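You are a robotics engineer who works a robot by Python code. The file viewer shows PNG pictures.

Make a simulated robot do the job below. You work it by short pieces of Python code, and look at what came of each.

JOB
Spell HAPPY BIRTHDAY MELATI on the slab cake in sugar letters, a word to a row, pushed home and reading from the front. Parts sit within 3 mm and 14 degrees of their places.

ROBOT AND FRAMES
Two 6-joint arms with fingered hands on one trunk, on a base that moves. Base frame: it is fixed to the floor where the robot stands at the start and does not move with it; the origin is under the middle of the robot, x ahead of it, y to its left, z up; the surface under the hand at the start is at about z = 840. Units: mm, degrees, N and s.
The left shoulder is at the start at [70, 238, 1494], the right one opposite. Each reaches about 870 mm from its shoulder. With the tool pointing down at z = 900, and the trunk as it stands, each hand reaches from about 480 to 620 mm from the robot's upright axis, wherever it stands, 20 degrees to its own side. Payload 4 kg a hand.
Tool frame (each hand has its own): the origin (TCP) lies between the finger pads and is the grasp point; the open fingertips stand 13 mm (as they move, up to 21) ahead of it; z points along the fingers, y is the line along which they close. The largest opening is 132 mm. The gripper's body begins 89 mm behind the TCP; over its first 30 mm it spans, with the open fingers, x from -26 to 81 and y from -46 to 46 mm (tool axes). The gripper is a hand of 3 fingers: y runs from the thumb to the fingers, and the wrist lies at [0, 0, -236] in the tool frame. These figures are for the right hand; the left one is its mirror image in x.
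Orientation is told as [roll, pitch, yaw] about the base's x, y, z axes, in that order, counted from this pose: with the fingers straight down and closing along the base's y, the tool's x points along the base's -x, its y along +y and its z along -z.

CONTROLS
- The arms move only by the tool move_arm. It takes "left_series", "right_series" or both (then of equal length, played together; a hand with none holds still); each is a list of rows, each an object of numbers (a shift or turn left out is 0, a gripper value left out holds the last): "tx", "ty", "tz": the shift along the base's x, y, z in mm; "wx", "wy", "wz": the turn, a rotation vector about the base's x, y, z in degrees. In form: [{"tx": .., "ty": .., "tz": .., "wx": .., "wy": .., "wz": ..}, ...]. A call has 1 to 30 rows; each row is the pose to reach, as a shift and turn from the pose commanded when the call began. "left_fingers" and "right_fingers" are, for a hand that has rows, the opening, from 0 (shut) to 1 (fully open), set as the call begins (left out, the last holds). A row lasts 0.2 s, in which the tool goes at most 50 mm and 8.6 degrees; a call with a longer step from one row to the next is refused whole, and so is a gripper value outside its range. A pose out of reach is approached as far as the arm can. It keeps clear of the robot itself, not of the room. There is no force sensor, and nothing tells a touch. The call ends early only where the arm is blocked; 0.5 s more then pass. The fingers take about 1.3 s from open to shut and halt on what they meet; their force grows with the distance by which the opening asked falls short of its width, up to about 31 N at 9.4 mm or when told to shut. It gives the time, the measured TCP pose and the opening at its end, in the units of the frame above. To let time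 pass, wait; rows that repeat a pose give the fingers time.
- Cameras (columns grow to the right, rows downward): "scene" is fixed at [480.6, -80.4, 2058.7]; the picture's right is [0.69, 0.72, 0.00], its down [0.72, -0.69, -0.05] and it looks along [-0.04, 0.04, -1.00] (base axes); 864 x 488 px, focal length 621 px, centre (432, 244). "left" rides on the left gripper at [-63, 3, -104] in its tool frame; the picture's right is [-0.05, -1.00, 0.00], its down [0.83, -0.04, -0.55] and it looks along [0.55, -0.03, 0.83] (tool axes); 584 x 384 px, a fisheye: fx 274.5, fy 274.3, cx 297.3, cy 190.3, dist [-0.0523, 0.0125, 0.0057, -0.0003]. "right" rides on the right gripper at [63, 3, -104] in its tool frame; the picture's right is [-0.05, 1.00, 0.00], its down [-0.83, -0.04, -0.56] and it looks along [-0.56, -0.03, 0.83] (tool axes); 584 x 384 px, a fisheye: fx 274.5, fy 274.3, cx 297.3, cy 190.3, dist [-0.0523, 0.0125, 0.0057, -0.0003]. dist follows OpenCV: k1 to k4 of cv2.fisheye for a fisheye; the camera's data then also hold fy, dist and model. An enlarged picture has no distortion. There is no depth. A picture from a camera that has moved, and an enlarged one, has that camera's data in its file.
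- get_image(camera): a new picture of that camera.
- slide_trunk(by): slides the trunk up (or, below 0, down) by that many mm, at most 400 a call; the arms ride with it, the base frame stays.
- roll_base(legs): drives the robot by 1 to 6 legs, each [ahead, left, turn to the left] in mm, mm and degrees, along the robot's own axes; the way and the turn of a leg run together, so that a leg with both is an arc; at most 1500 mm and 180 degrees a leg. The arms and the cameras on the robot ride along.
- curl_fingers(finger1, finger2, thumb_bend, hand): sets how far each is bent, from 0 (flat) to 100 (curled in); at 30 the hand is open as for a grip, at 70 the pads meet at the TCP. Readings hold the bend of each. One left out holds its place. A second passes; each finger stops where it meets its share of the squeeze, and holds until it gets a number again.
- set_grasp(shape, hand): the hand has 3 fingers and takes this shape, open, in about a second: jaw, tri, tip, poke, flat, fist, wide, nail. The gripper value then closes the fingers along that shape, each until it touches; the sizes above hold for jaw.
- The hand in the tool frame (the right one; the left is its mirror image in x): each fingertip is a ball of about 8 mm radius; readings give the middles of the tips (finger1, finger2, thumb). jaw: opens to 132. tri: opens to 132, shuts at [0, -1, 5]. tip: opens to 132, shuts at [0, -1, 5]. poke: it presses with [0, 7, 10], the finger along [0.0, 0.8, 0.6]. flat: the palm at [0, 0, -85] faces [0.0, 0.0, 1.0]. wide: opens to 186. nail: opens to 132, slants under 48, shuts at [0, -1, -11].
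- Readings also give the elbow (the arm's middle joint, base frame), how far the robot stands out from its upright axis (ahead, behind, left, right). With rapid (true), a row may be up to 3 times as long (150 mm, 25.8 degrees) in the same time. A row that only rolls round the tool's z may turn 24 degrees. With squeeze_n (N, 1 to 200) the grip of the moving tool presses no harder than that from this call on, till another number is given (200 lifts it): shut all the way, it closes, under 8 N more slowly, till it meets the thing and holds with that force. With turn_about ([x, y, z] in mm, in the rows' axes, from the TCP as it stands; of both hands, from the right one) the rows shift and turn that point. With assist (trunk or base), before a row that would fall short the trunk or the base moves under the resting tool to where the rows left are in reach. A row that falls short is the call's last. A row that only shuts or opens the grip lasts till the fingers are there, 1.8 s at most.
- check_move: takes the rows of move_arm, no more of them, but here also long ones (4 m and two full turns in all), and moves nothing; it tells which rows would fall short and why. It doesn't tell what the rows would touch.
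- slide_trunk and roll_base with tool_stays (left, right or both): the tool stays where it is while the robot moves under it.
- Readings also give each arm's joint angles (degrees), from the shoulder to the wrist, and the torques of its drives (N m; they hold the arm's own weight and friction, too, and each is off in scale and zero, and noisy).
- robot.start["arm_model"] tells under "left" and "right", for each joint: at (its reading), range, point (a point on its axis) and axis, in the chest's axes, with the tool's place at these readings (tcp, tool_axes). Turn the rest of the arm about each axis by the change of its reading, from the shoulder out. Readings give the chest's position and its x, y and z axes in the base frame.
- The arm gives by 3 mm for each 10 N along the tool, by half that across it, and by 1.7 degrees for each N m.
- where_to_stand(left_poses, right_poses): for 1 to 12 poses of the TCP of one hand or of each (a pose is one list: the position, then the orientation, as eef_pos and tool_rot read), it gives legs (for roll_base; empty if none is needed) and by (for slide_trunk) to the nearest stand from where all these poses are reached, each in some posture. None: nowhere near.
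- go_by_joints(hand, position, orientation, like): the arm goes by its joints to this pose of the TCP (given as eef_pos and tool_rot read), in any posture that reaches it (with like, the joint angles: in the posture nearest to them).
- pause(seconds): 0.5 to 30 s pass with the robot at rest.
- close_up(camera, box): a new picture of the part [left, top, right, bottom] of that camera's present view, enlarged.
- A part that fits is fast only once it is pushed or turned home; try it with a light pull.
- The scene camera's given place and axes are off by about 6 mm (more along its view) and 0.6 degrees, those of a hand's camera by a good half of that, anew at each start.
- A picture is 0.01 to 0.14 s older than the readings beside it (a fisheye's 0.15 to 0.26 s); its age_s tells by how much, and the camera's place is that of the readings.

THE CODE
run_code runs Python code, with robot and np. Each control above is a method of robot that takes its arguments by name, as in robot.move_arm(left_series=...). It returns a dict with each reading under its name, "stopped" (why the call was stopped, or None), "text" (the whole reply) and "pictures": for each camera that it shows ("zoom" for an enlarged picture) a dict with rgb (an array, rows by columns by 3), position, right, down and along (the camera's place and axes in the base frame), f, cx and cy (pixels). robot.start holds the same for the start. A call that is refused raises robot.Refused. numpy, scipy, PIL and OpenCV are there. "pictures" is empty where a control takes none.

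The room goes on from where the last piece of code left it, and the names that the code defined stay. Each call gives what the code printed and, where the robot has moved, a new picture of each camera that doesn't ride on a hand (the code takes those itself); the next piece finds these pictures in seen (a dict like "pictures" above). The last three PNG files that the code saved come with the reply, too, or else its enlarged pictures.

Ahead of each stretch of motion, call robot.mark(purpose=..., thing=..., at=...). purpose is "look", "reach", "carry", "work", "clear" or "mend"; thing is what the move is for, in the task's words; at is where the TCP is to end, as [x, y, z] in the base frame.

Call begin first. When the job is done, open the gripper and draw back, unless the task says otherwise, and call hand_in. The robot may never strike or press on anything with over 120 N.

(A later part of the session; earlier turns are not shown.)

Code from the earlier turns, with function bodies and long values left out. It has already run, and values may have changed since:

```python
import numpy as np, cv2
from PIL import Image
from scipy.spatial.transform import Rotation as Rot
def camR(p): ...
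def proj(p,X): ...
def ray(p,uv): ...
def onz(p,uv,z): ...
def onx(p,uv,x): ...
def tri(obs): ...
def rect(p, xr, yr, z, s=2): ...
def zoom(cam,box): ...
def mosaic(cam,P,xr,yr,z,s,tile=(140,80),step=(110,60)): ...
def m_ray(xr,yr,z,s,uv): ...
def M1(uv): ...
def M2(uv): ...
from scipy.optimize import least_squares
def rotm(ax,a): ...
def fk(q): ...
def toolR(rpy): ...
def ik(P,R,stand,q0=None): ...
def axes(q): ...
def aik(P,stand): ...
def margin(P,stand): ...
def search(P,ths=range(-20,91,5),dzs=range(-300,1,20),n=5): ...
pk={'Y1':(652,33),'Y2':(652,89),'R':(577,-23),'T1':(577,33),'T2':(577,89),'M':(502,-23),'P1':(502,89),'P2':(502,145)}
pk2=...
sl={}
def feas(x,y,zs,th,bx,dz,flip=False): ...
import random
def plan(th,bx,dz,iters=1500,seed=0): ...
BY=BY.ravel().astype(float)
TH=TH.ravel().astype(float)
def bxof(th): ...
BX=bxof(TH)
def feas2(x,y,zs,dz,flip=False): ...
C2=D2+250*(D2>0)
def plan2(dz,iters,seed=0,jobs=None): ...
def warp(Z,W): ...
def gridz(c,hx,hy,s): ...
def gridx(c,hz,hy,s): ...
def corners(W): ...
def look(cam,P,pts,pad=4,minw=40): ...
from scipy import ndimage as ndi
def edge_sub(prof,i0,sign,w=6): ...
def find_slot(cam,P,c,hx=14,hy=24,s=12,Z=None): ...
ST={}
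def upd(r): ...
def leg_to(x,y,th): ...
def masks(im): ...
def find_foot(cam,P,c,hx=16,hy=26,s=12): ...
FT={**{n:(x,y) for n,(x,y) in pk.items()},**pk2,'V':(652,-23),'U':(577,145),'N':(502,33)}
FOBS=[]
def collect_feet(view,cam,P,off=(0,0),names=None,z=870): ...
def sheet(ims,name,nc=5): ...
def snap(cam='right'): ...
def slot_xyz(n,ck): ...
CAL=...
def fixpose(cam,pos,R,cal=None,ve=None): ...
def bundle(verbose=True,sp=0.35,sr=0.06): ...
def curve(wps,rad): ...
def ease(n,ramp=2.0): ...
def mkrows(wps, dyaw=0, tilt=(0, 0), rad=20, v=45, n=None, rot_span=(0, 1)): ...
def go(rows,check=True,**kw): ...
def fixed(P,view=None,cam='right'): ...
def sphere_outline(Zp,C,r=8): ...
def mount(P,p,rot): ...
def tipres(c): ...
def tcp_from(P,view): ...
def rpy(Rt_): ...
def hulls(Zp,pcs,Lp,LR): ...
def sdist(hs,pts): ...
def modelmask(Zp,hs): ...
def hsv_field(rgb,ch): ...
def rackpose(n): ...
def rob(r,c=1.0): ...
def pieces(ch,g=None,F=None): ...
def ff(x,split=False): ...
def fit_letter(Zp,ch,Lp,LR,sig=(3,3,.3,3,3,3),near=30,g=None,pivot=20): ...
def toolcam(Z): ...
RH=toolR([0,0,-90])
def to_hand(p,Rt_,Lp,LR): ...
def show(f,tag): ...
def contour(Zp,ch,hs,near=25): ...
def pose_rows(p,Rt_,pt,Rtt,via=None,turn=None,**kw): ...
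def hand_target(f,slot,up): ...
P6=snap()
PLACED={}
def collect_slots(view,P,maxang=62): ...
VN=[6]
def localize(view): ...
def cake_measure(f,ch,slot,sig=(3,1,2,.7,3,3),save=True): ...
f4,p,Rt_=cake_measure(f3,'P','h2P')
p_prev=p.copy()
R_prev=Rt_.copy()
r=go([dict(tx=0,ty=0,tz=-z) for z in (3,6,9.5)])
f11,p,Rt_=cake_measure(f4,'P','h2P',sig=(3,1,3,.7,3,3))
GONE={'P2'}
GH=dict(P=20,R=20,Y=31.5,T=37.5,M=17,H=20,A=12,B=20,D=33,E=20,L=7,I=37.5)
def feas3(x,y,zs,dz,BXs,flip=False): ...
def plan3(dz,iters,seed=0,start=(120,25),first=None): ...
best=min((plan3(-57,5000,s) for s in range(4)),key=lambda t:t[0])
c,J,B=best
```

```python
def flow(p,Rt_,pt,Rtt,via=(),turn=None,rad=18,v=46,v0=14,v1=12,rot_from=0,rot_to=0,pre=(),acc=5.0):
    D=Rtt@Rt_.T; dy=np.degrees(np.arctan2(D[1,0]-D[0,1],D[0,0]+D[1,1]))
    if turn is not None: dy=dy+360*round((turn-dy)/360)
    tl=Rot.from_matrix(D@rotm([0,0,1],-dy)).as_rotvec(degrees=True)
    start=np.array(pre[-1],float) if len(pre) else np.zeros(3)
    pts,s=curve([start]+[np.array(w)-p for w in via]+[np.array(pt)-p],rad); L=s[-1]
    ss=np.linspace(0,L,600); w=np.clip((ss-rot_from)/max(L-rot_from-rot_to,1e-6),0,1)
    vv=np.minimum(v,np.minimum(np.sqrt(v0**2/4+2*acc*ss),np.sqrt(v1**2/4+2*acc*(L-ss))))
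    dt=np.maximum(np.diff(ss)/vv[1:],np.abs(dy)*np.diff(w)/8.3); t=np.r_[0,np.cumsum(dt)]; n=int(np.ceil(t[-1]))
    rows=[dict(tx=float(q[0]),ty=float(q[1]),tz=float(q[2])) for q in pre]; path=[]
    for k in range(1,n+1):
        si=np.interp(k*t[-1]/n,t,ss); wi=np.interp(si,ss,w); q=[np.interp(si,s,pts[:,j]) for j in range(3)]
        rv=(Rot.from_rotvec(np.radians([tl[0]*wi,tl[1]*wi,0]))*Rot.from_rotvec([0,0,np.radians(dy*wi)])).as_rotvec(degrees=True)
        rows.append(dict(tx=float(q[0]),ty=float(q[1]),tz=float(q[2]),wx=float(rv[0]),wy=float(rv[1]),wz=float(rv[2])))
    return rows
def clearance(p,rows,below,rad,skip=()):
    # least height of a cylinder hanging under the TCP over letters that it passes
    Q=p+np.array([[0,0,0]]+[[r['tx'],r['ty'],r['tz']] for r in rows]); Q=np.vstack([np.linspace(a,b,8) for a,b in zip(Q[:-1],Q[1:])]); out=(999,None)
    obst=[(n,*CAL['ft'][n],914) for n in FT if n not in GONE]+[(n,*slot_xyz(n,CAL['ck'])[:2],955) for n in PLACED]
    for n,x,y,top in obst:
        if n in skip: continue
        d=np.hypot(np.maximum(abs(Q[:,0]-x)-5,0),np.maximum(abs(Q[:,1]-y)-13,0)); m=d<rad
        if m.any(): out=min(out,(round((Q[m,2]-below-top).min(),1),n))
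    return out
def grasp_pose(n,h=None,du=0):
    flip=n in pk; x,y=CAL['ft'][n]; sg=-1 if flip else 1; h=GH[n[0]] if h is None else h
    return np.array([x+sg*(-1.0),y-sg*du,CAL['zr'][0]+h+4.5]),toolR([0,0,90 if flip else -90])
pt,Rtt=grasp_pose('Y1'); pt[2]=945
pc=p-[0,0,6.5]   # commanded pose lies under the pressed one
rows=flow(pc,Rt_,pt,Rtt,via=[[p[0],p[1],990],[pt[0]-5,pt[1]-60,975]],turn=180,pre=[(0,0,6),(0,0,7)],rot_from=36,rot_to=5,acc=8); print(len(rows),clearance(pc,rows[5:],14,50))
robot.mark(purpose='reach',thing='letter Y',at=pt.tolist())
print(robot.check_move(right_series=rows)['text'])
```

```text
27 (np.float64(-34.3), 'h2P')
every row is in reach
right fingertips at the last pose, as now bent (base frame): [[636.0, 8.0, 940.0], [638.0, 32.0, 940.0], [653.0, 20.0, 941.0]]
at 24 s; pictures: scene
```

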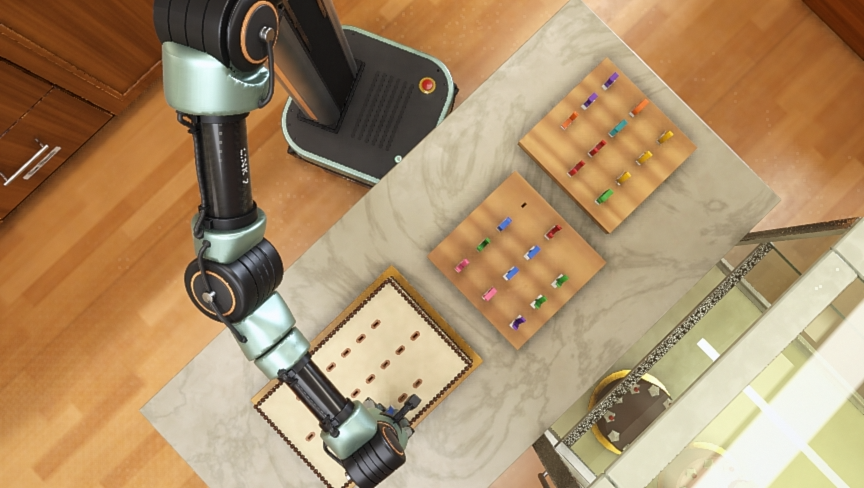

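```python
def clearance(p,rows,below,rad,skip=()):
    Q=p+np.array([[0,0,0]]+[[r['tx'],r['ty'],r['tz']] for r in rows]); Q=np.vstack([np.linspace(a,b,8) for a,b in zip(Q[:-1],Q[1:])]); out=(999,None)
    Q=Q[(np.hypot(*(Q-Q[0])[:,:2].T)>2)]
    obst=[(n,*CAL['ft'][n],914) for n in FT if n not in GONE]+[(n,*slot_xyz(n,CAL['ck'])[:2],955) for n in PLACED]
    for n,x,y,top in obst:
        if n in skip: continue
        d=np.hypot(np.maximum(abs(Q[:,0]-x)-5,0),np.maximum(abs(Q[:,1]-y)-13,0)); m=d<rad
        if m.any(): out=min(out,(float(round((Q[m,2]-below-top).min(),1)),n))
    return out
print(clearance(pc,rows,14,50))
r=go(rows,right_fingers=0.22); print(r['right_fingertips'])
def near_letters(P,n,k=4):
    Pf=fixed(P); out=[]
    for m in FT:
        if m in GONE: continue
        uv=proj(Pf,np.r_[CAL['ft'][m],873]); d=np.linalg.norm(CAL['ft'][m]-Pf['position'][:2])
        if 20<uv[0]<564 and 15<uv[1]<370 and d<200: out.append((d,m))
    return [m for d,m in sorted(out)]
def rack_measure(n,sheetname=None):
    # pose of letter n in the hand's frame, and the hand's pose in the map
    VN[0]+=1; view=f'R{VN[0]:03d}'; P=snap(); ims=[]
    for m in near_letters(P,n):
        f=find_foot('right',P,(CAL['ft'][m][0]+1,CAL['ft'][m][1]+1,871))
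        if f and len(f['edges'])>=2:
            for ax,sg,dc,X in f['edges']: FOBS.append((view,'right',m,f['pos'],f['R'],dc,ax,sg))
    q=localize(view); p,Rt_=tcp_from(P,view); hp,hR=to_hand(p,Rt_,*rackpose(n))
    Pt=toolcam(P); Z=toolcam(look('right',Pt,np.vstack(pieces(n[0]))@hR.T+hp,pad=22))
    f=fit_letter(Z,n[0],hp,hR,sig=(2,2,.4,.3,.5,1),near=40); show(f,'rack'); print('loc',q,CAL['views'][view],'tcp',p,rpy(Rt_),'fit shift',f['x'][:6])
    Image.fromarray(f['im']).save('a.png'); return f,p,Rt_
f,p,Rt_=rack_measure('Y1')
def check_placed(names):
    S=fixed(snap('scene'),None,'scene'); ims=[]
    for n in names:
        Lp=slot_xyz(n,CAL['ck'])+[0,0,2.5]; LR=rotm([0,0,1],CAL['ck'][3]); Z=fixed(look('scene',S,np.vstack(pieces(n[-1]))+Lp,pad=8,minw=80),None,'scene')
        try:
            g=fit_letter(Z,n[-1],Lp,LR,sig=(2,2,.3,2,2,5),near=15); print(n,g['x'],g['n'],round(g['med'],2)); ims.append(g['im'][150:580,430:860])
        except Exception as e: print(n,'no fit',e)
    if ims: sheet(ims,'b.png',min(4,len(ims)))
check_placed(['h2P'])
```

```text
(5.7, 'h2P')
t 30.0 stop None tcp [643.8, 20.8, 944.6] [-0.1, -0.2, 89.7] w 27.9 q [32.1, 16.4, 0.0, 60.8, 13.9, -93.4, -162.7] base [-35.2, 121.9, 24.6] chest z 1434.3
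[[12.0, 23.4, 6.4], [-11.7, 22.1, 5.4], [-0.4, -22.7, 3.9]]
rack foot [  1.47  -0.8  -71.93] rot [ 0.11 -0.25  0.29] peg tip [  1.55  -0.76 -89.93] med 0.03 n 331 off -0.04
loc (0, 11, np.float64(0.39204556166278226)) [-1.07  0.07 -0.82 -0.01  0.03  0.01] tcp [644.2   21.39 944.77] [-0.23 -0.08 89.74] fit shift [-0.11 -0.4  -0.05  0.03 -0.01  0.03]
h2P [ 0.18 -0.53 -0.   -0.58  0.01  1.08 -0.06] 105 0.06
at 30 s; pictures: scene, a.png, b.png
```

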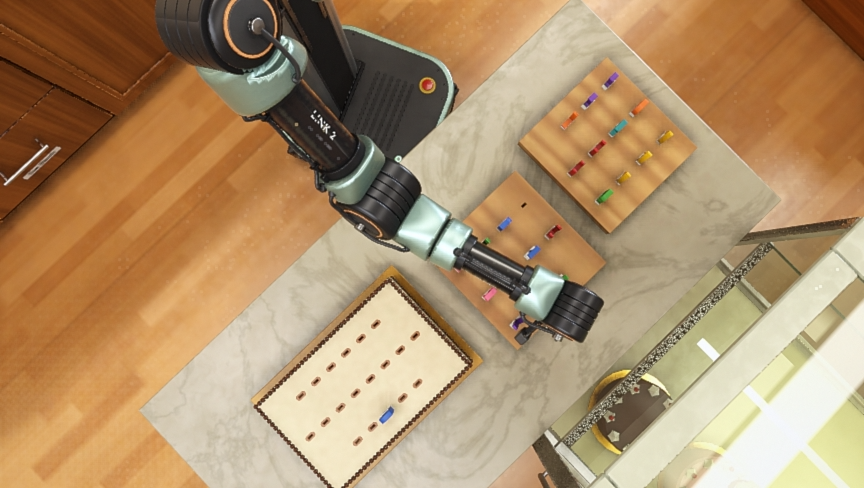

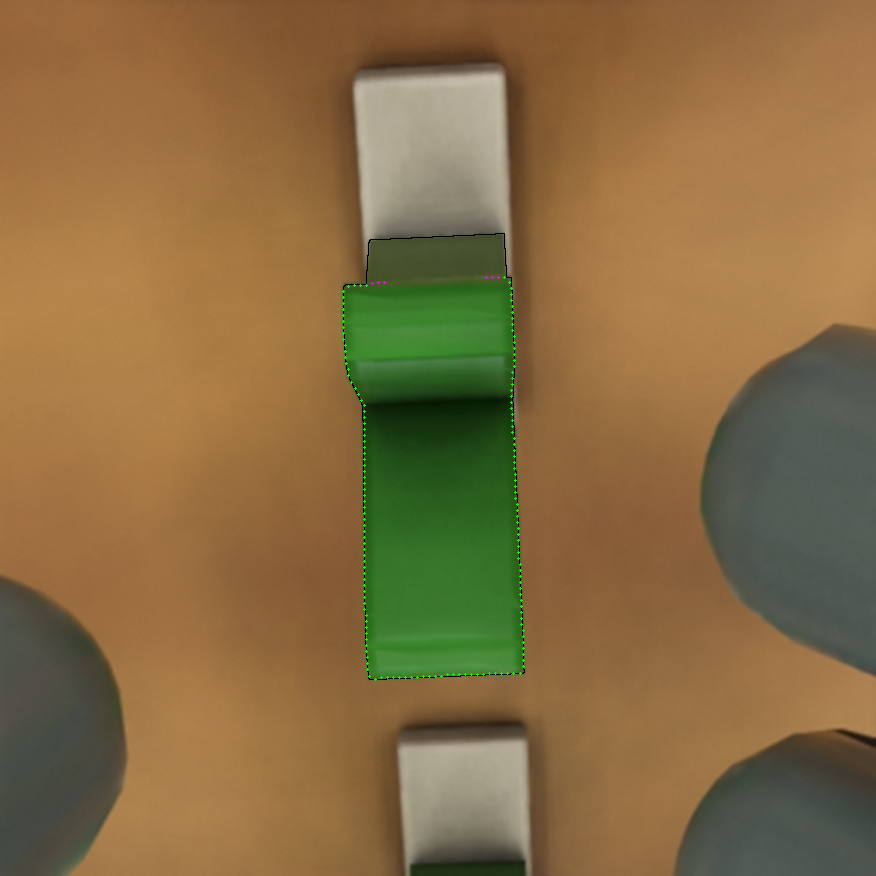

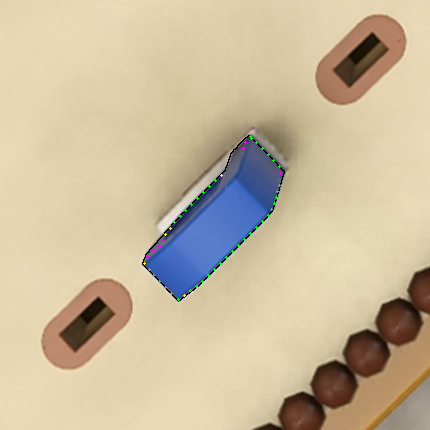

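```python
def hsv_field(rgb,ch):
    f=ndi.gaussian_filter(rgb.astype(float),(.7,.7,0))+2; R,G,Bc=f[...,0],f[...,1],f[...,2]; S=R+G+Bc
    if ch in 'TP': return (Bc-G)/S-0.045
    if ch in 'YB': return np.minimum((G-R)/S-0.03,(G-Bc)/S-0.08)
    if ch in 'RM': return np.minimum((R-G)/S-0.11,(Bc-G)/S+0.04)
    if ch in 'HU': return (R-G)/S-0.26
    if ch in 'I': return np.minimum((Bc-G)/S-0.03,(R-G)/S-0.03)
    if ch in 'E': return (np.minimum(G,Bc)-R)/S-0.09
    if ch in 'A': return 0.11-Bc/S
    if ch in 'DL': return (R-G)/S-0.215
def descend(n,f,p,Rt_,h=None,du=0,x0=-0.7):
    h=GH[n[0]] if h is None else h; A=Rt_@RH.T
    Lp=p+A@f['p']; Rtt=toolR([0,0,90 if n in pk else -90]); At=Rtt@RH.T
    pt=Lp-At@np.array([x0,du,-(h+4.5)])
    if np.linalg.norm(Rot.from_matrix(Rtt@Rt_.T).as_rotvec(degrees=True))<0.6: Rtt=Rt_; pt=Lp-A@np.array([x0,du,-(h+4.5)])
    rows=flow(p,Rt_,pt,Rtt,via=[[pt[0],pt[1],max(p[2]-14,pt[2]+5)]],rad=6,v=20,v0=16,v1=12,rot_to=max(p[2]-pt[2]-14,0))
    robot.mark(purpose='reach',thing='letter '+n[0],at=pt.tolist()); return go(rows)
def inhand(ch,f,sig=(3,1.5,1.5,1,3,4),tag='in hand',near=30):
    Z=toolcam(zoom('right',hbox(ch,f))); g=fit_letter(Z,ch,f['p'],f['R'],sig=sig,near=near); show(g,tag); return g
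def hbox(ch,f):
    uv=proj(toolcam(P6),np.vstack(pieces(ch))@f['R'].T+f['p']); c=(uv.min(0)+uv.max(0))/2
    return [c[0]-55,c[1]-70,c[0]+55,c[1]+70]
descend('Y1',f,p,Rt_)
f0,p,Rt_=rack_measure('Y1')
```

```text
t 31.3 stop None tcp [642.5, 20.6, 907.2] [-0.1, -0.2, 89.7] w 27.9 q [32.5, 15.3, 0.0, 53.8, 13.0, -86.9, -163.8] base [-35.2, 121.9, 24.6] chest z 1434.3
rack foot [ -1.16  -1.09 -35.76] rot [-0.   -0.19  0.5 ] peg tip [ -1.11  -1.09 -53.76] med 0.04 n 447 off -0.04
loc (0, 12, np.float64(0.4974900520349208)) [-2.63 -0.48 -0.19 -0.06  0.02  0.02] tcp [641.66  21.15 908.54] [-0.15 -0.04 89.68] fit shift [-0.02 -0.34 -0.1  -0.04 -0.03  0.18]
at 31 s; pictures: scene, a.png
```

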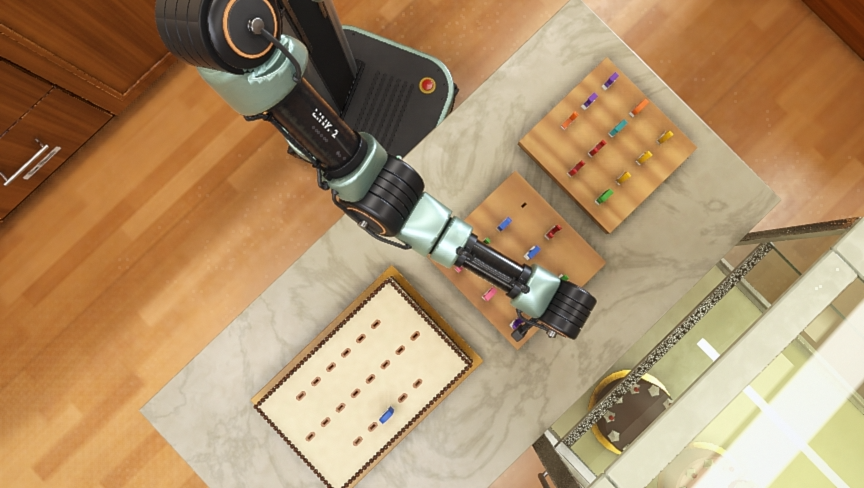

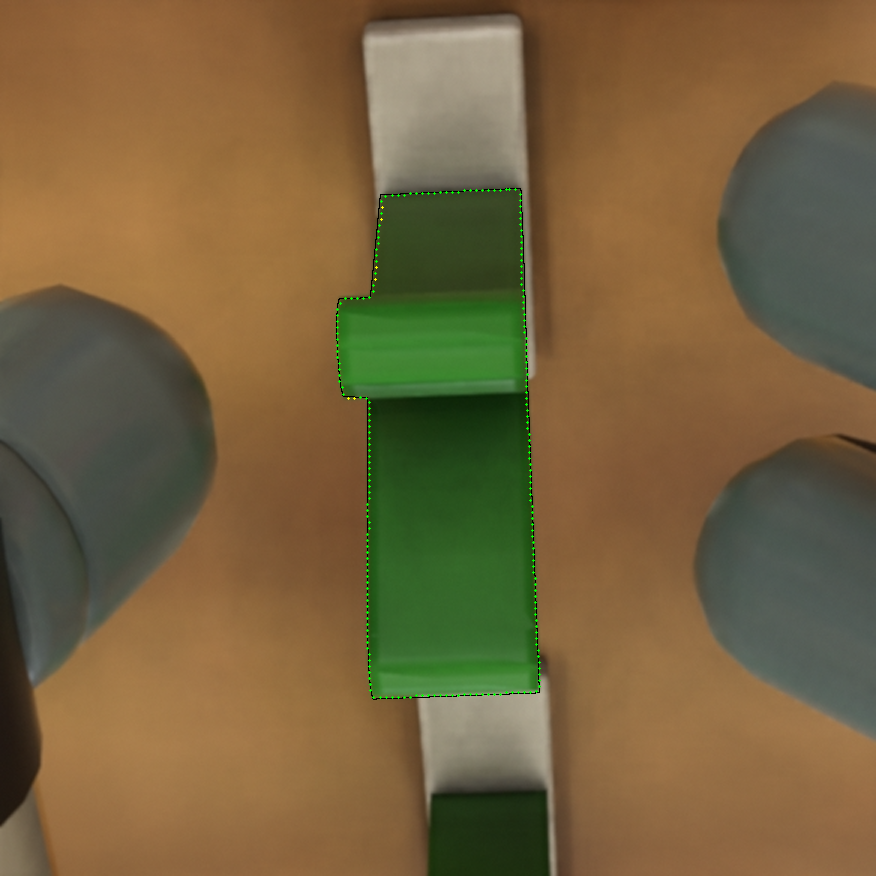

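```python
def close(n,f0,Rt_,du=0,x0=-0.7,sq=12,fix=True):
    A=Rt_@RH.T; d=f0['p']-np.array([x0,du,0]); d[2]=0
    if not fix or np.hypot(*d[:2])<0.7: d*=0
    w=A@d; robot.mark(purpose='reach',thing='letter '+n[0],at=(ST['p']+w).tolist())
    rows=[dict(tx=float(w[0]),ty=float(w[1]),tz=0)]*(4 if d.any() else 1)
    r=upd(robot.move_arm(right_series=rows,right_fingers=0.0,squeeze_n=sq)); print(r['right_fingertips'])
    f=dict(f0); f['p']=f0['p']-d; return inhand(n[0],f,sig=(2,1,.3,1,3,4),tag='shut')
f1=close('Y1',f0,Rt_)
robot.mark(purpose='carry',thing='letter Y',at=slot_xyz('h4Y',CAL['ck']).tolist())
r=go([dict(tx=0,ty=0,tz=z) for z in (4,12,24,40,56)]); print(r['right_fingertips'])
f2=inhand('Y',f1); sheet([f1['im'],f2['im']],'a.png',2)
```

```text
t 32.6 stop None tcp [643.8, 22.1, 908.4] [0.0, -0.1, 89.7] w 2.8 q [32.8, 15.1, 0.0, 53.5, 12.7, -87.0, -163.7] base [-35.2, 121.9, 24.6] chest z 1434.3
[[12.0, 8.7, 6.1], [-11.8, 9.1, 5.8], [-0.5, -13.2, 3.5]]
shut foot [ -0.57   0.78 -35.86] rot [-0.11 -3.09 -1.54] peg tip [  0.39   0.73 -53.83] med 0.07 n 243 off -0.11
t 34.0 stop None tcp [643.2, 23.4, 962.8] [-0.2, 0.1, 89.6] w 3.7 q [31.9, 16.6, 0.0, 64.6, 14.1, -97.0, -161.9] base [-35.2, 121.9, 24.6] chest z 1434.3
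[[12.0, 8.7, 6.1], [-11.8, 9.0, 5.3], [-0.2, -11.6, 4.6]]
in hand foot [  0.99   0.69 -35.62] rot [ 0.58 -4.88 -1.92] peg tip [  2.53   0.85 -53.56] med 0.07 n 168 off -0.06
at 34 s; pictures: scene, a.png
```

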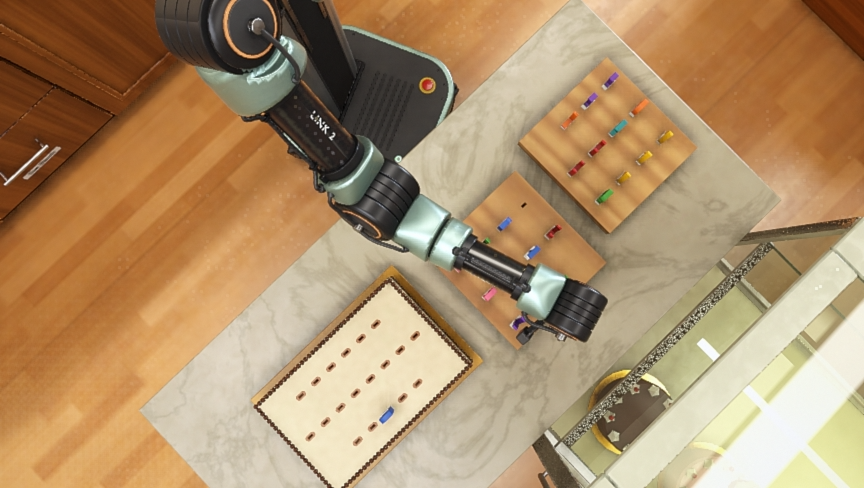

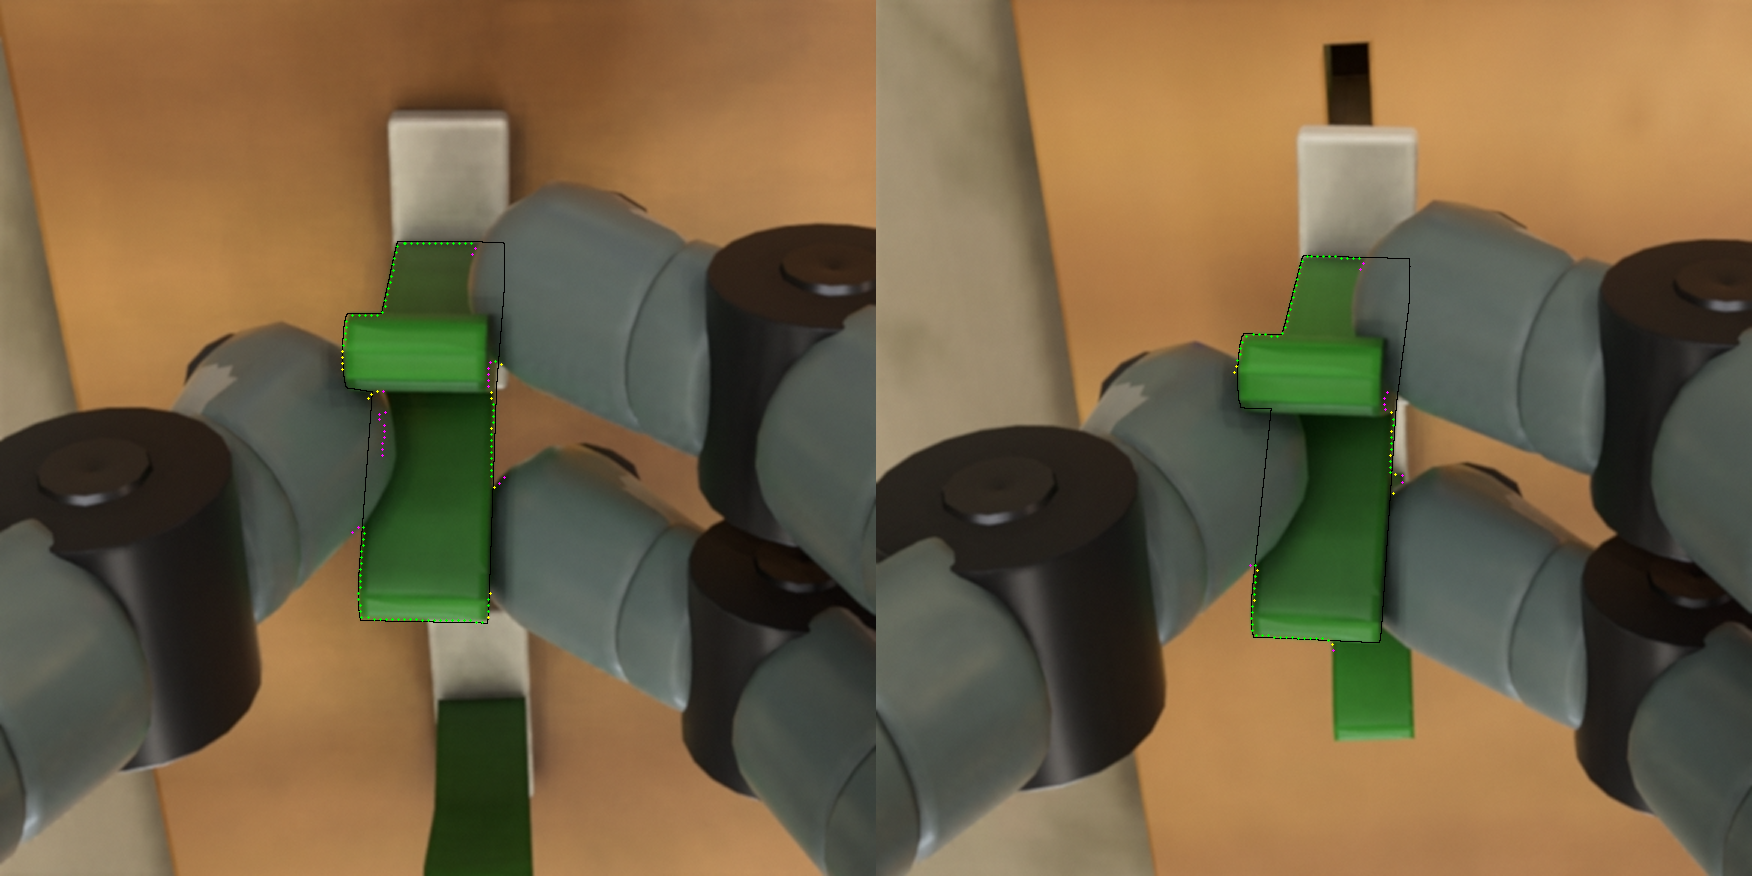

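```python
def carry(n,slot,f,p,Rt_,via,turn=None,up=29,pre=(),rot_from=0,rot_to=15,rad=18):
    pt,Rtt=hand_target(f,slot,up); via=[np.array([pt[k] if v is None else v for k,v in enumerate(w)],float) for w in via]
    rows=flow(p,Rt_,pt,Rtt,via=via,turn=turn,pre=pre,rot_from=rot_from,rot_to=rot_to,rad=rad,v0=14 if not pre else 30,v1=10,acc=6)
    c1=clearance(p,rows,-f['p'][2]+25,17); c2=clearance(p,rows,14,30); print('rows',len(rows),'clear letter',c1,'fingers',c2)
    if c1[0]<3 or c2[0]<3 or len(rows)>30: raise RuntimeError('path')
    robot.mark(purpose='carry',thing='letter '+n[0],at=pt.tolist()); r=go(rows); print(r['right_fingertips']); return r
GONE.add('Y1')
p=p+[0,1.1,56]
carry('Y1','h4Y',f2,p,Rt_,[[635,0,1000],[600,-280,1030],[None,None,1030]],turn=-180,rot_to=30,rad=14)
f3,p,Rt_=cake_measure(f2,'Y','h4Y',sig=(3,1,1.5,1,4,4))
```

```text
rows 25 clear letter (14.1, 'h2P') fingers (58.5, 'V')
t 40.1 stop None tcp [595.2, -394.9, 978.5] [-5.0, -0.8, -88.3] w 3.3 q [24.4, 57.0, 0.0, 34.7, 48.3, -84.4, -20.9] base [-35.2, 121.9, 24.6] chest z 1435.8
[[12.0, 8.7, 6.1], [-11.8, 9.0, 5.3], [0.5, -10.8, 3.9]]
in hand foot [  2.38   1.32 -35.39] rot [ 1.96 -7.32 -3.52] peg tip [  4.69   1.87 -53.23] med 0.09 n 139 off -0.06
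loc (8, 0, np.float64(0.2269096185586175)) tcp [ 593.79 -393.3   978.17] [ -5.02  -0.75 -88.25] | foot-slot [ 1.65  2.14 28.96] tip-slot [2.46 2.51 8.98] rot [ 1.1  -2.31 -1.59]
at 40 s; pictures: scene, a.png
```

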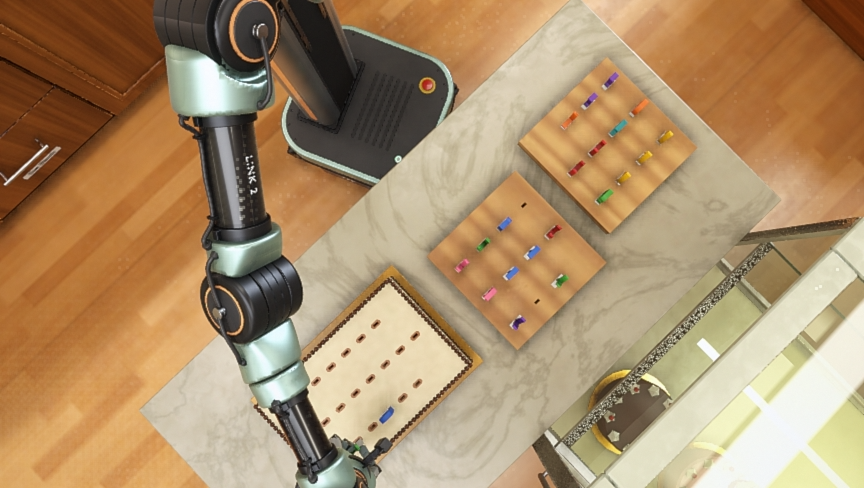

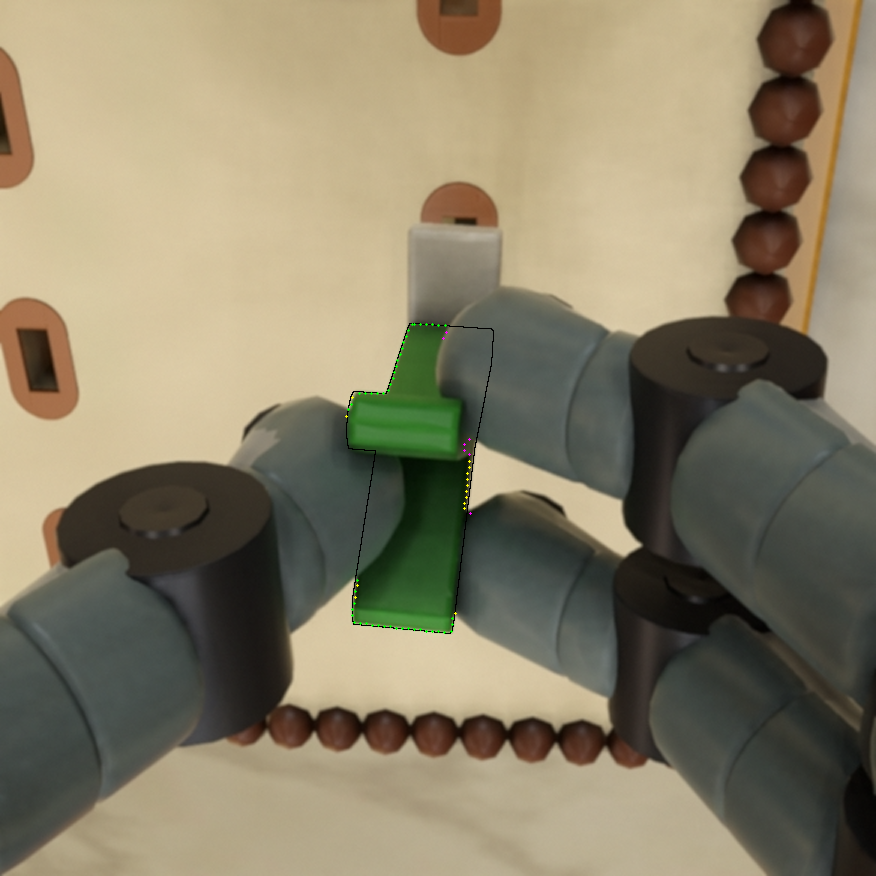

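```python
FB=np.array([(x,y,z) for x in(-5.5,5.5) for y in(-14,14) for z in(-2.5,0.3)])
def foot_points(Zp,pcs,p,R,ppm,srch=0.8):
    h=hulls(Zp,[FB],p,R)[0]; hs=hulls(Zp,pcs,p,R); f=ndi.gaussian_filter(Zp['rgb'].astype(float),(1.2,1.2,0))+2; q=f[...,2]/f[...,0]
    fing=(f[...,1]>f[...,0]+2)|(f.sum(2)<110); out=[]; d=np.arange(-srch*ppm,srch*ppm+.1,.5)
    for a,b in zip(h,np.roll(h,-1,0)):
        L=np.linalg.norm(b-a)
        if L<2.5*ppm: continue
        t=(b-a)/L; n=np.array([t[1],-t[0]]); n*=np.sign((a-h.mean(0))@n)
        for s in np.arange(.8*ppm,L-.8*ppm,2.):
            c=a+s*t
            if sdist(hs,(c-0.6*ppm*n)[None])[0]<0.3*ppm: continue
            P_=c+d[:,None]*n-.5
            if P_.min()<1 or P_.max()>582: continue
            if fing[P_[:,1].astype(int),P_[:,0].astype(int)].any(): continue
            g=-np.gradient(ndi.map_coordinates(q,[P_[:,1],P_[:,0]],order=1)); i=g.argmax()
            if 0<i<len(d)-1 and g[i]>0.004: out.append(c+d[i]*n)
    return np.array(out).reshape(-1,2)
def fit_letter(Zp,ch,Lp,LR,sig=(3,3,.3,3,3,3),near=30,g=None,pivot=20,foot=True):
    pcs=pieces(ch,g); pv=np.array([0,0,pivot])
    def pose(x):
        R=Rot.from_rotvec(np.radians(x[3:6])).as_matrix()@LR; return Lp+LR@pv+x[:3]-R@pv,R
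    ppm=Zp['f']/((Lp+[0,0,20]-Zp['position'])@camR(Zp)[:,2]); x=np.zeros(8); fp=np.zeros((0,2))
    for k,(c,nr) in enumerate(((2.0,near),(0.5,near/2),(0.25,near/3),(0.2,near/3))):
        q,nrm=contour(Zp,ch,hulls(Zp,pcs,*pose(x)),nr); wt=0.35*np.where(np.abs(nrm[:,1])>.7,1.6,1.0)
        if k>=2 and foot: fp=foot_points(Zp,pcs,*pose(x),ppm*.85)
        def f(x):
            ps=pose(x); b=0.3*rob((sdist(hulls(Zp,[FB],*ps),fp)/ppm-x[7])/c)*c/0.2 if len(fp) else []
            return np.r_[wt*rob((sdist(hulls(Zp,pcs,*ps),q)/ppm-x[6])/c)*c/0.2,b,x[:6]/np.array(sig),x[6]/0.1,x[7]/0.1]
        x=least_squares(f,x).x
    p,R=pose(x); im=cv2.resize(Zp['rgb'],None,fx=1.5,fy=1.5,interpolation=cv2.INTER_CUBIC); hs=hulls(Zp,pcs,p,R); res=sdist(hs,q)/ppm-x[6]; hf=hulls(Zp,[FB],p,R)
    big=np.zeros(im.shape[:2],np.uint8)
    for h in hs+hf: cv2.fillConvexPoly(big,np.round((h*1.5-.5)*16).astype(np.int32),1,8,4)
    im[(big-cv2.erode(big,np.ones((3,3),np.uint8)))>0]=(0,0,0)
    rf=sdist(hf,fp)/ppm-x[7] if len(fp) else []
    for a,b in list(zip(np.vstack([q,fp]),np.r_[res,rf]))[::2]: cv2.circle(im,(int(a[0]*1.5),int(a[1]*1.5)),1,(0,255,0) if abs(b)<.15 else (255,255,0) if abs(b)<.4 else (255,0,255),-1)
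    return dict(p=p,R=R,x=x,im=im,med=np.median(abs(res)),n=len(q),nf=len(fp),rf=np.median(rf) if len(fp) else 0)
def show(f,tag):
    rv=Rot.from_matrix(f['R']).as_rotvec(degrees=True); print(tag,'foot',f['p'],'rot',rv,'peg tip',f['p']+f['R']@[0,0,-18],'med %.2f n %d/%d off %.2f %.2f rf %.2f'%(f['med'],f['n'],f['nf'],f['x'][6],f['x'][7],f['rf']))
Lp=f3['p'].copy()
for sg in ((3,1,1.5,1,4,4),(3,1,.3,3,4,4)):
    g=inhand('Y',f2,sig=sg)
g=inhand('Y',f3,sig=(3,1,1.5,1.5,4,4)); Image.fromarray(g['im']).save('a.png')
```

```text
in hand foot [  2.34   0.96 -35.89] rot [ 1.87 -7.29 -3.73] peg tip [  4.64   1.47 -53.73] med 0.06 n 180/91 off -0.02 -0.16 rf -0.18
in hand foot [  2.36   1.13 -35.62] rot [ 1.89 -7.28 -3.82] peg tip [  4.66   1.64 -53.47] med 0.06 n 180/89 off -0.05 -0.17 rf -0.17
in hand foot [  2.4    1.03 -35.71] rot [ 1.9 -7.3 -3.8] peg tip [  4.71   1.55 -53.56] med 0.06 n 182/91 off -0.02 -0.16 rf -0.14
at 40 s; pictures: a.png
```

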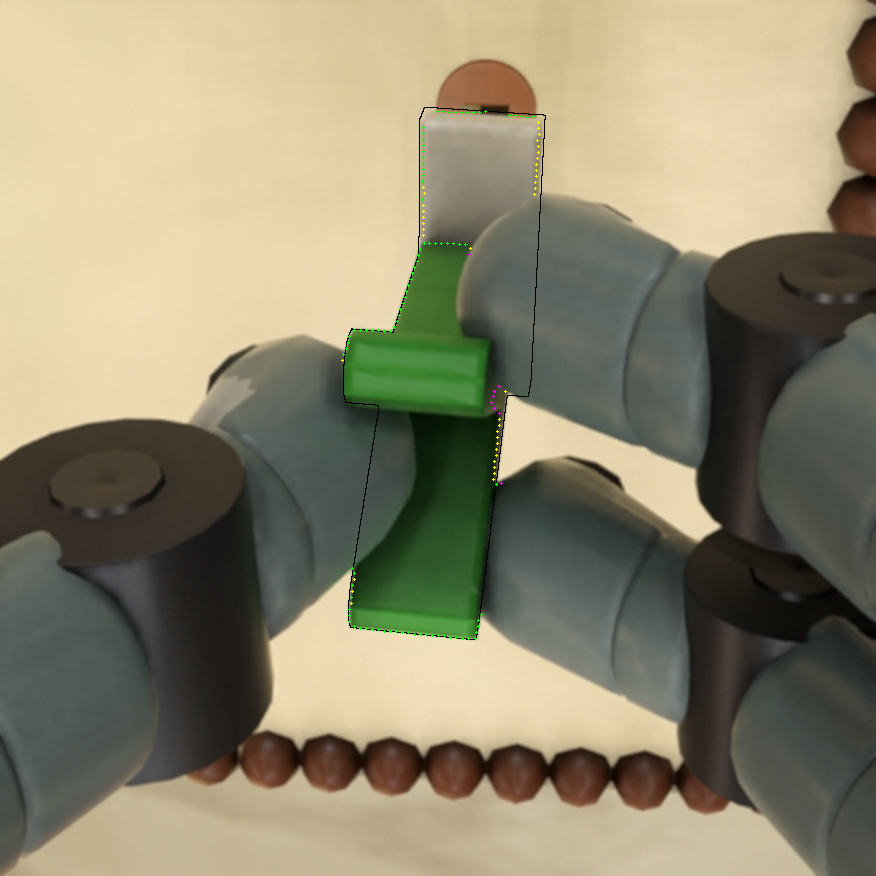

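```python
FB=np.array([(x,y,z) for x in(-5.25,5.25) for y in(-13.8,13.8) for z in(-2.5,0.3)])
def align(slot,f,p,Rt_,up,rot=True,n=2,bias=(0,0,0)):
    if rot: pt,Rtt=hand_target(f,slot,up)
    else:
        A=Rt_@RH.T; tip=p+A@(f['p']+f['R']@[0,0,-21]); d=slot_xyz(slot,CAL['ck'])+[0,0,up-18]-tip; pt,Rtt=p+d,Rt_
    pt=pt+bias; rows=pose_rows(p,Rt_,pt,Rtt,v=6,n=n); robot.mark(purpose='carry',thing='letter '+slot[-1],at=pt.tolist())
    r=go(rows); print(r['right_fingertips']); return pt,Rtt
pt,Rtt=align('h4Y',g,p,Rt_,22.5)
f4,p,Rt_=cake_measure(g,'Y','h4Y',sig=(3,1,1,1,3,3)); print('err',p-pt,Rot.from_matrix(Rt_@Rtt.T).as_rotvec(degrees=True))
```

```text
t 41.0 stop None tcp [595.3, -396.2, 971.2] [-7.1, -1.4, -86.5] w 3.3 q [33.0, 54.4, 0.0, 25.4, 39.7, -83.7, -26.5] base [-35.2, 121.9, 24.6] chest z 1435.8
[[12.0, 8.7, 6.1], [-11.8, 9.0, 5.3], [0.5, -10.8, 3.9]]
in hand foot [  2.64   0.97 -35.81] rot [ 1.95 -7.76 -4.07] peg tip [  5.09   1.5  -53.63] med 0.07 n 137/72 off -0.02 -0.04 rf -0.01
loc (8, 0, np.float64(0.31144527721155796)) tcp [ 594.15 -393.68  972.56] [ -7.22  -1.22 -86.49] | foot-slot [ 0.78  0.99 22.95] tip-slot [0.98 1.16 2.96] rot [ 0.49 -0.57 -0.42]
err [0.45 0.73 0.58] [ 0.44 -0.11 -0.15]
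at 41 s; pictures: scene, a.png
```

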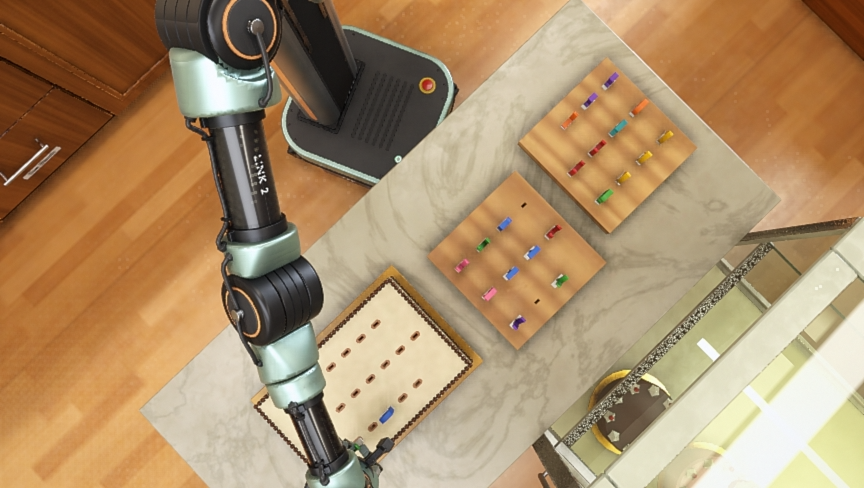

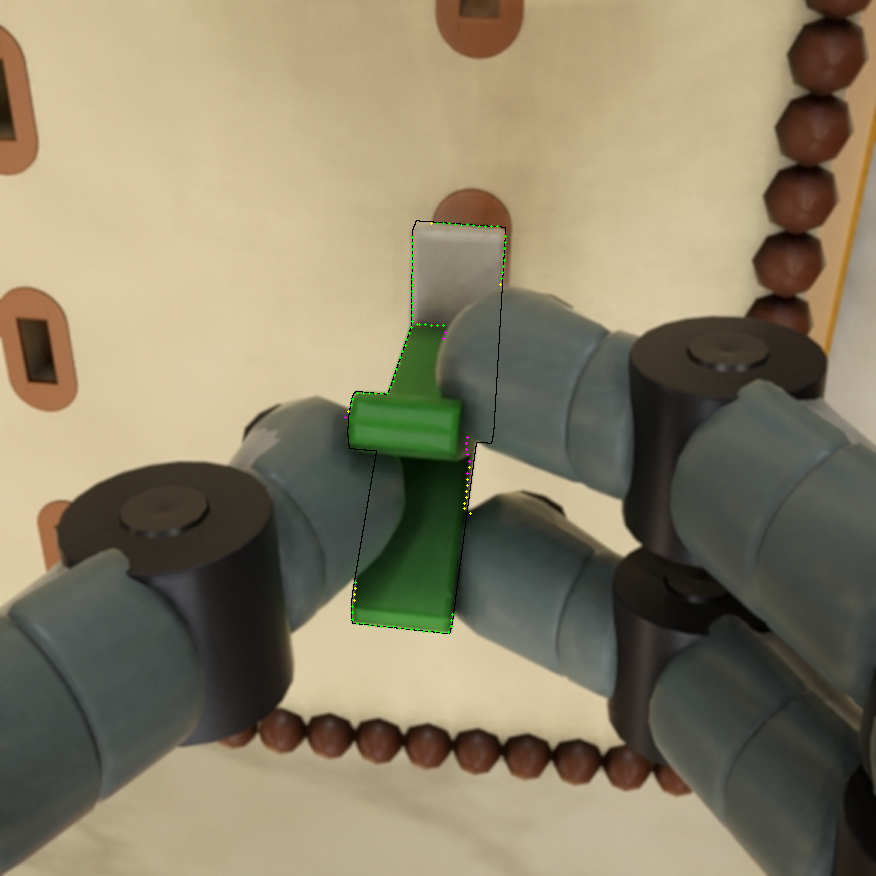

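```python
def tip_err(slot,f,p,Rt_,L=21):
    A=Rt_@RH.T; return p+A@(f['p']+f['R']@[0,0,-L])-slot_xyz(slot,CAL['ck'])
e=tip_err('h4Y',f4,p,Rt_); e[0]+=0.3
print(robot.check_move(right_series=[dict(tx=-e[0],ty=-e[1],tz=-28)])['text'])
p_prev=p.copy(); robot.mark(purpose='work',thing='letter Y',at=(p-[e[0],e[1],23]).tolist())
r=go([dict(tx=float(-e[0]),ty=float(-e[1]),tz=-z) for z in (1,3,6,9.5,13)]); print(r['right_fingertips'],r['right_joint torques'])
f5,p,Rt_=cake_measure(f4,'Y','h4Y',sig=(3,1,1,1,3,3)); print('moved',p-p_prev)
```

```text
right hand would fall short: row 1 (row 1: the arm is stretched; short by 12.0 mm and 0.0 degrees; the last pose is in reach with the trunk moved by -50.0 mm; with assist the robot looks for a place from which the rows are in reach)
right fingertips at the last pose, as now bent (base frame): [[601.0, -385.0, 936.0], [603.0, -409.0, 938.0], [582.0, -398.0, 941.0]]
t 42.4 stop None tcp [594.6, -396.3, 959.9] [-7.1, -1.4, -86.4] w 4.1 q [38.1, 52.9, 0.0, 17.7, 35.8, -80.1, -29.5] base [-35.2, 121.9, 24.6] chest z 1435.8
[[12.2, 9.2, 4.8], [-11.9, 7.3, 4.9], [0.1, -11.5, 3.3]] [8.04, 8.27, -0.57, 3.45, -0.16, -0.1, -0.01]
in hand foot [  3.16   0.74 -35.66] rot [ 1.68 -9.39 -4.67] peg tip [  6.11   1.14 -53.41] med 0.07 n 137/73 off -0.03 0.01 rf 0.04
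loc (7, 0, np.float64(0.23930174032706117)) tcp [ 592.77 -394.9   960.33] [ -7.24  -1.31 -86.45] | foot-slot [ 0.02 -0.51 10.81] tip-slot [ 0.8  -0.47 -9.17] rot [ 0.14 -2.21 -0.94]
moved [ -1.37  -1.22 -12.23]
at 42 s; pictures: scene, a.png
```

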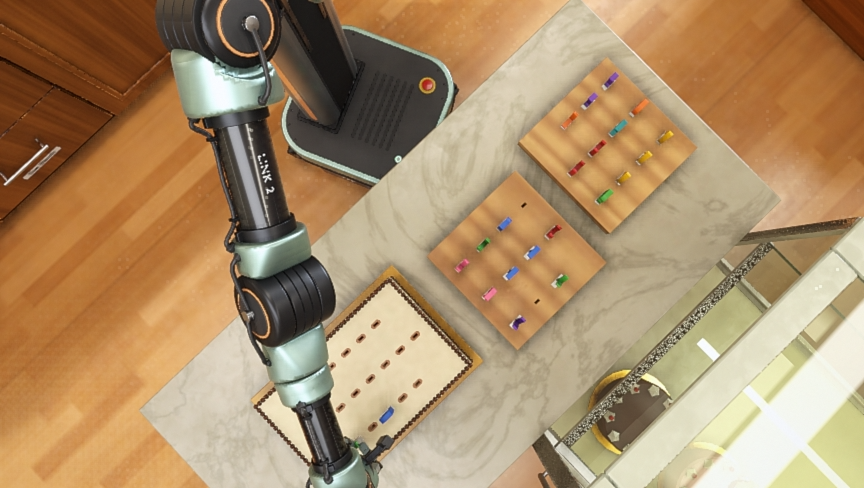

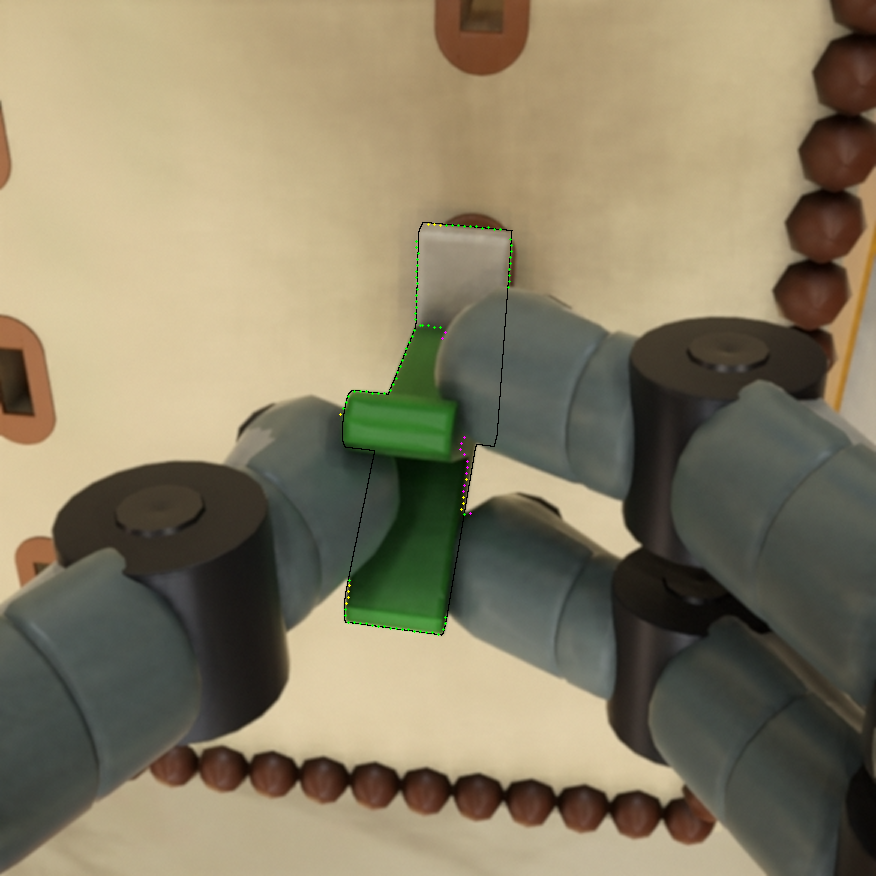

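```python
p_prev=p.copy()
r=upd(robot.slide_trunk(by=-14)); print(r['right_fingertips'],r['right_joint torques'])
f6,p,Rt_=cake_measure(f5,'Y','h4Y',sig=(3,1,1.5,1,3,3)); print('moved',p-p_prev)
```

```text
t 43.3 stop None tcp [595.3, -397.1, 946.9] [-7.1, -1.4, -86.4] w 4.1 q [38.5, 52.9, 0.0, 17.2, 35.4, -79.9, -29.7] base [-35.2, 121.9, 24.6] chest z 1422.0
[[12.2, 9.2, 4.8], [-11.9, 7.3, 4.9], [0.1, -11.5, 3.3]] [6.8, 7.58, -0.45, 2.82, -0.17, -0.11, 0.03]
in hand foot [  2.64   0.49 -35.56] rot [ 1.51 -8.33 -4.71] peg tip [  5.27   0.86 -53.36] med 0.08 n 144/72 off -0.03 0.03 rf 0.02
loc (8, 0, np.float64(0.21042604388099515)) tcp [ 593.   -394.5   948.33] [ -7.19  -1.42 -86.44] | foot-slot [-0.25 -0.47 -1.02] tip-slot [  0.16  -0.53 -21.02] rot [-0.17 -1.2  -0.97]
moved [  0.22   0.4  -12.  ]
at 43 s; pictures: scene, a.png
```

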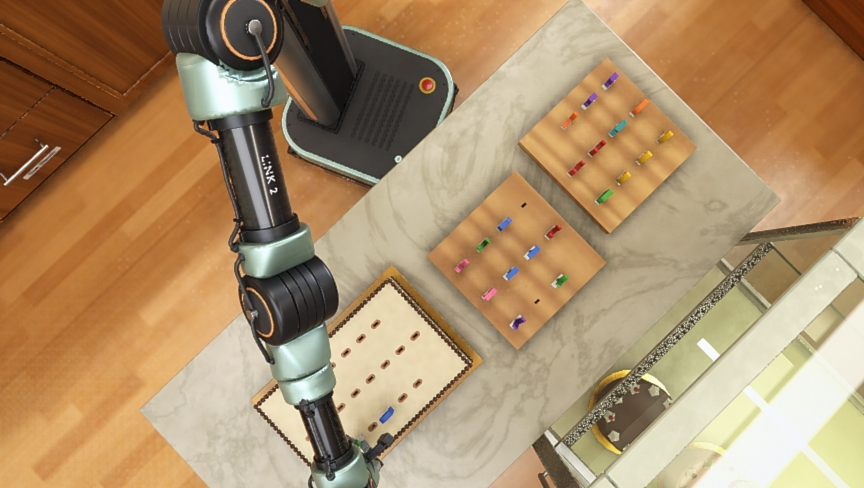

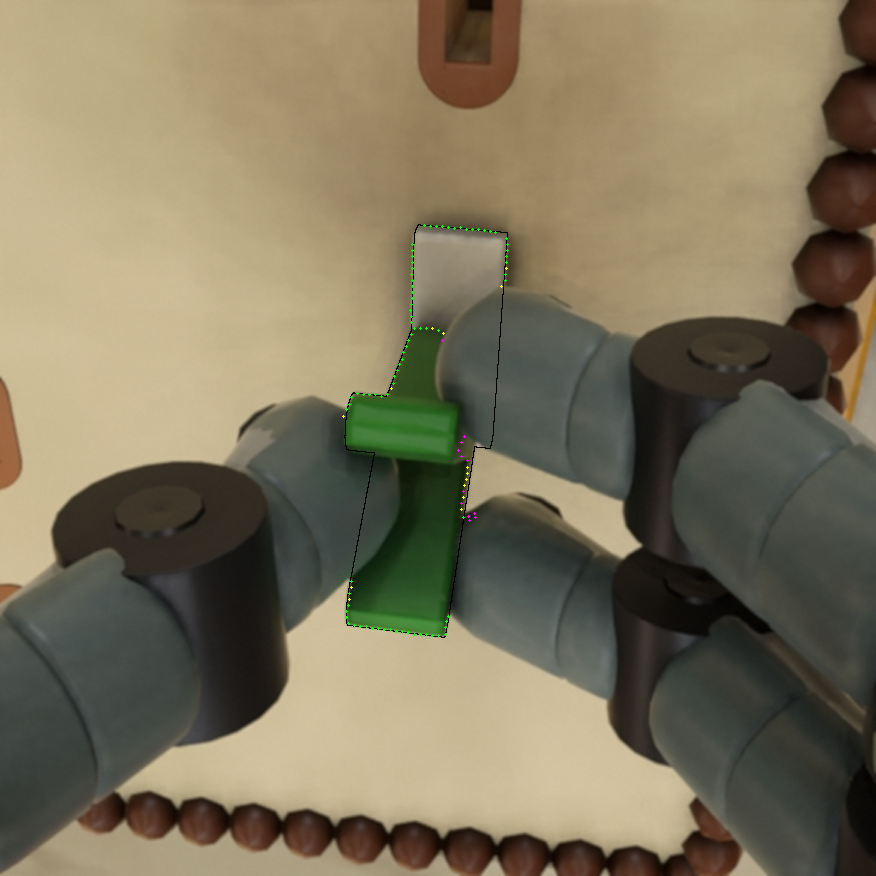

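```python
def leave_to(n,p,Rt_,turn=None,over=2.0,top=990,via=None,zpre=945,fing=0.22):
    pt,Rtt=grasp_pose(n); pt[2]=zpre; pc=p-[0,0,over]; d=pt[:2]-p[:2]; d/=np.linalg.norm(d)
    via=via or [[p[0],p[1],top],[*(pt[:2]-60*d),max(978,zpre+5)]]
    rows=flow(pc,Rt_,pt,Rtt,via=via,turn=turn,pre=[(0,0,over),(0,0,over+1)],rot_from=max(975-p[2],5),rot_to=5,acc=8,rad=16)
    c=clearance(pc,rows,14,50); print('rows',len(rows),c)
    if c[0]<3 or len(rows)>30: raise RuntimeError('path')
    robot.mark(purpose='reach',thing='letter '+n[0],at=pt.tolist()); return go(rows,right_fingers=fing)
PLACED['h4Y']='Y1'
leave_to('P1',p,Rt_,turn=180)
check_placed(['h2P','h4Y'])
f,p,Rt_=rack_measure('P1')
descend('P1',f,p,Rt_,h=19.5,du=0.5)
f0,p,Rt_=rack_measure('P1')
```

```text
rows 27 (10.9, 'h4Y')
t 49.2 stop None tcp [494.9, 76.0, 944.0] [0.3, 0.1, 90.1] w 28.6 q [9.6, 5.2, 0.0, 98.7, 5.4, -108.5, -154.4] base [-35.2, 121.9, 24.6] chest z 1420.4
h2P [ 0.27 -0.44 -0.    0.01 -0.07  0.7  -0.01 -0.01] 112 0.1
h4Y [-0.31 -0.38  0.   -0.08 -0.13 -0.84  0.02 -0.03] 105 0.09
rack foot [  1.42  -2.39 -72.19] rot [-0.43  0.27 -0.05] peg tip [  1.34  -2.52 -90.19] med 0.04 n 401/40 off 0.00 0.08 rf 0.15
loc (0, 16, np.float64(0.36154543356735075)) [ 0.26 -0.95  0.46 -0.08 -0.03 -0.01] tcp [495.71  75.87 945.07] [ 0.23  0.31 90.  ] fit shift [ 0.02 -0.6  -0.01 -0.12  0.04 -0.05]
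t 51.5 stop None tcp [495.1, 77.3, 895.4] [0.3, 0.0, 90.0] w 28.6 q [8.3, 4.4, 0.0, 91.3, 4.4, -99.9, -155.0] base [-35.2, 121.9, 24.6] chest z 1420.4
rack foot [  0.76   0.49 -22.92] rot [-0.16  0.33 -0.  ] peg tip [  0.66   0.44 -40.92] med 0.03 n 460/44 off 0.00 0.07 rf 0.07
loc (0, 15, np.float64(0.6416623259821209)) [-0.5  -0.23 -0.12 -0.03  0.05 -0.09] tcp [494.81  78.14 895.95] [ 0.2   0.17 89.99] fit shift [ 0.08 -0.35  0.15  0.01  0.13 -0.01]
at 51 s; pictures: scene, b.png, a.png
```

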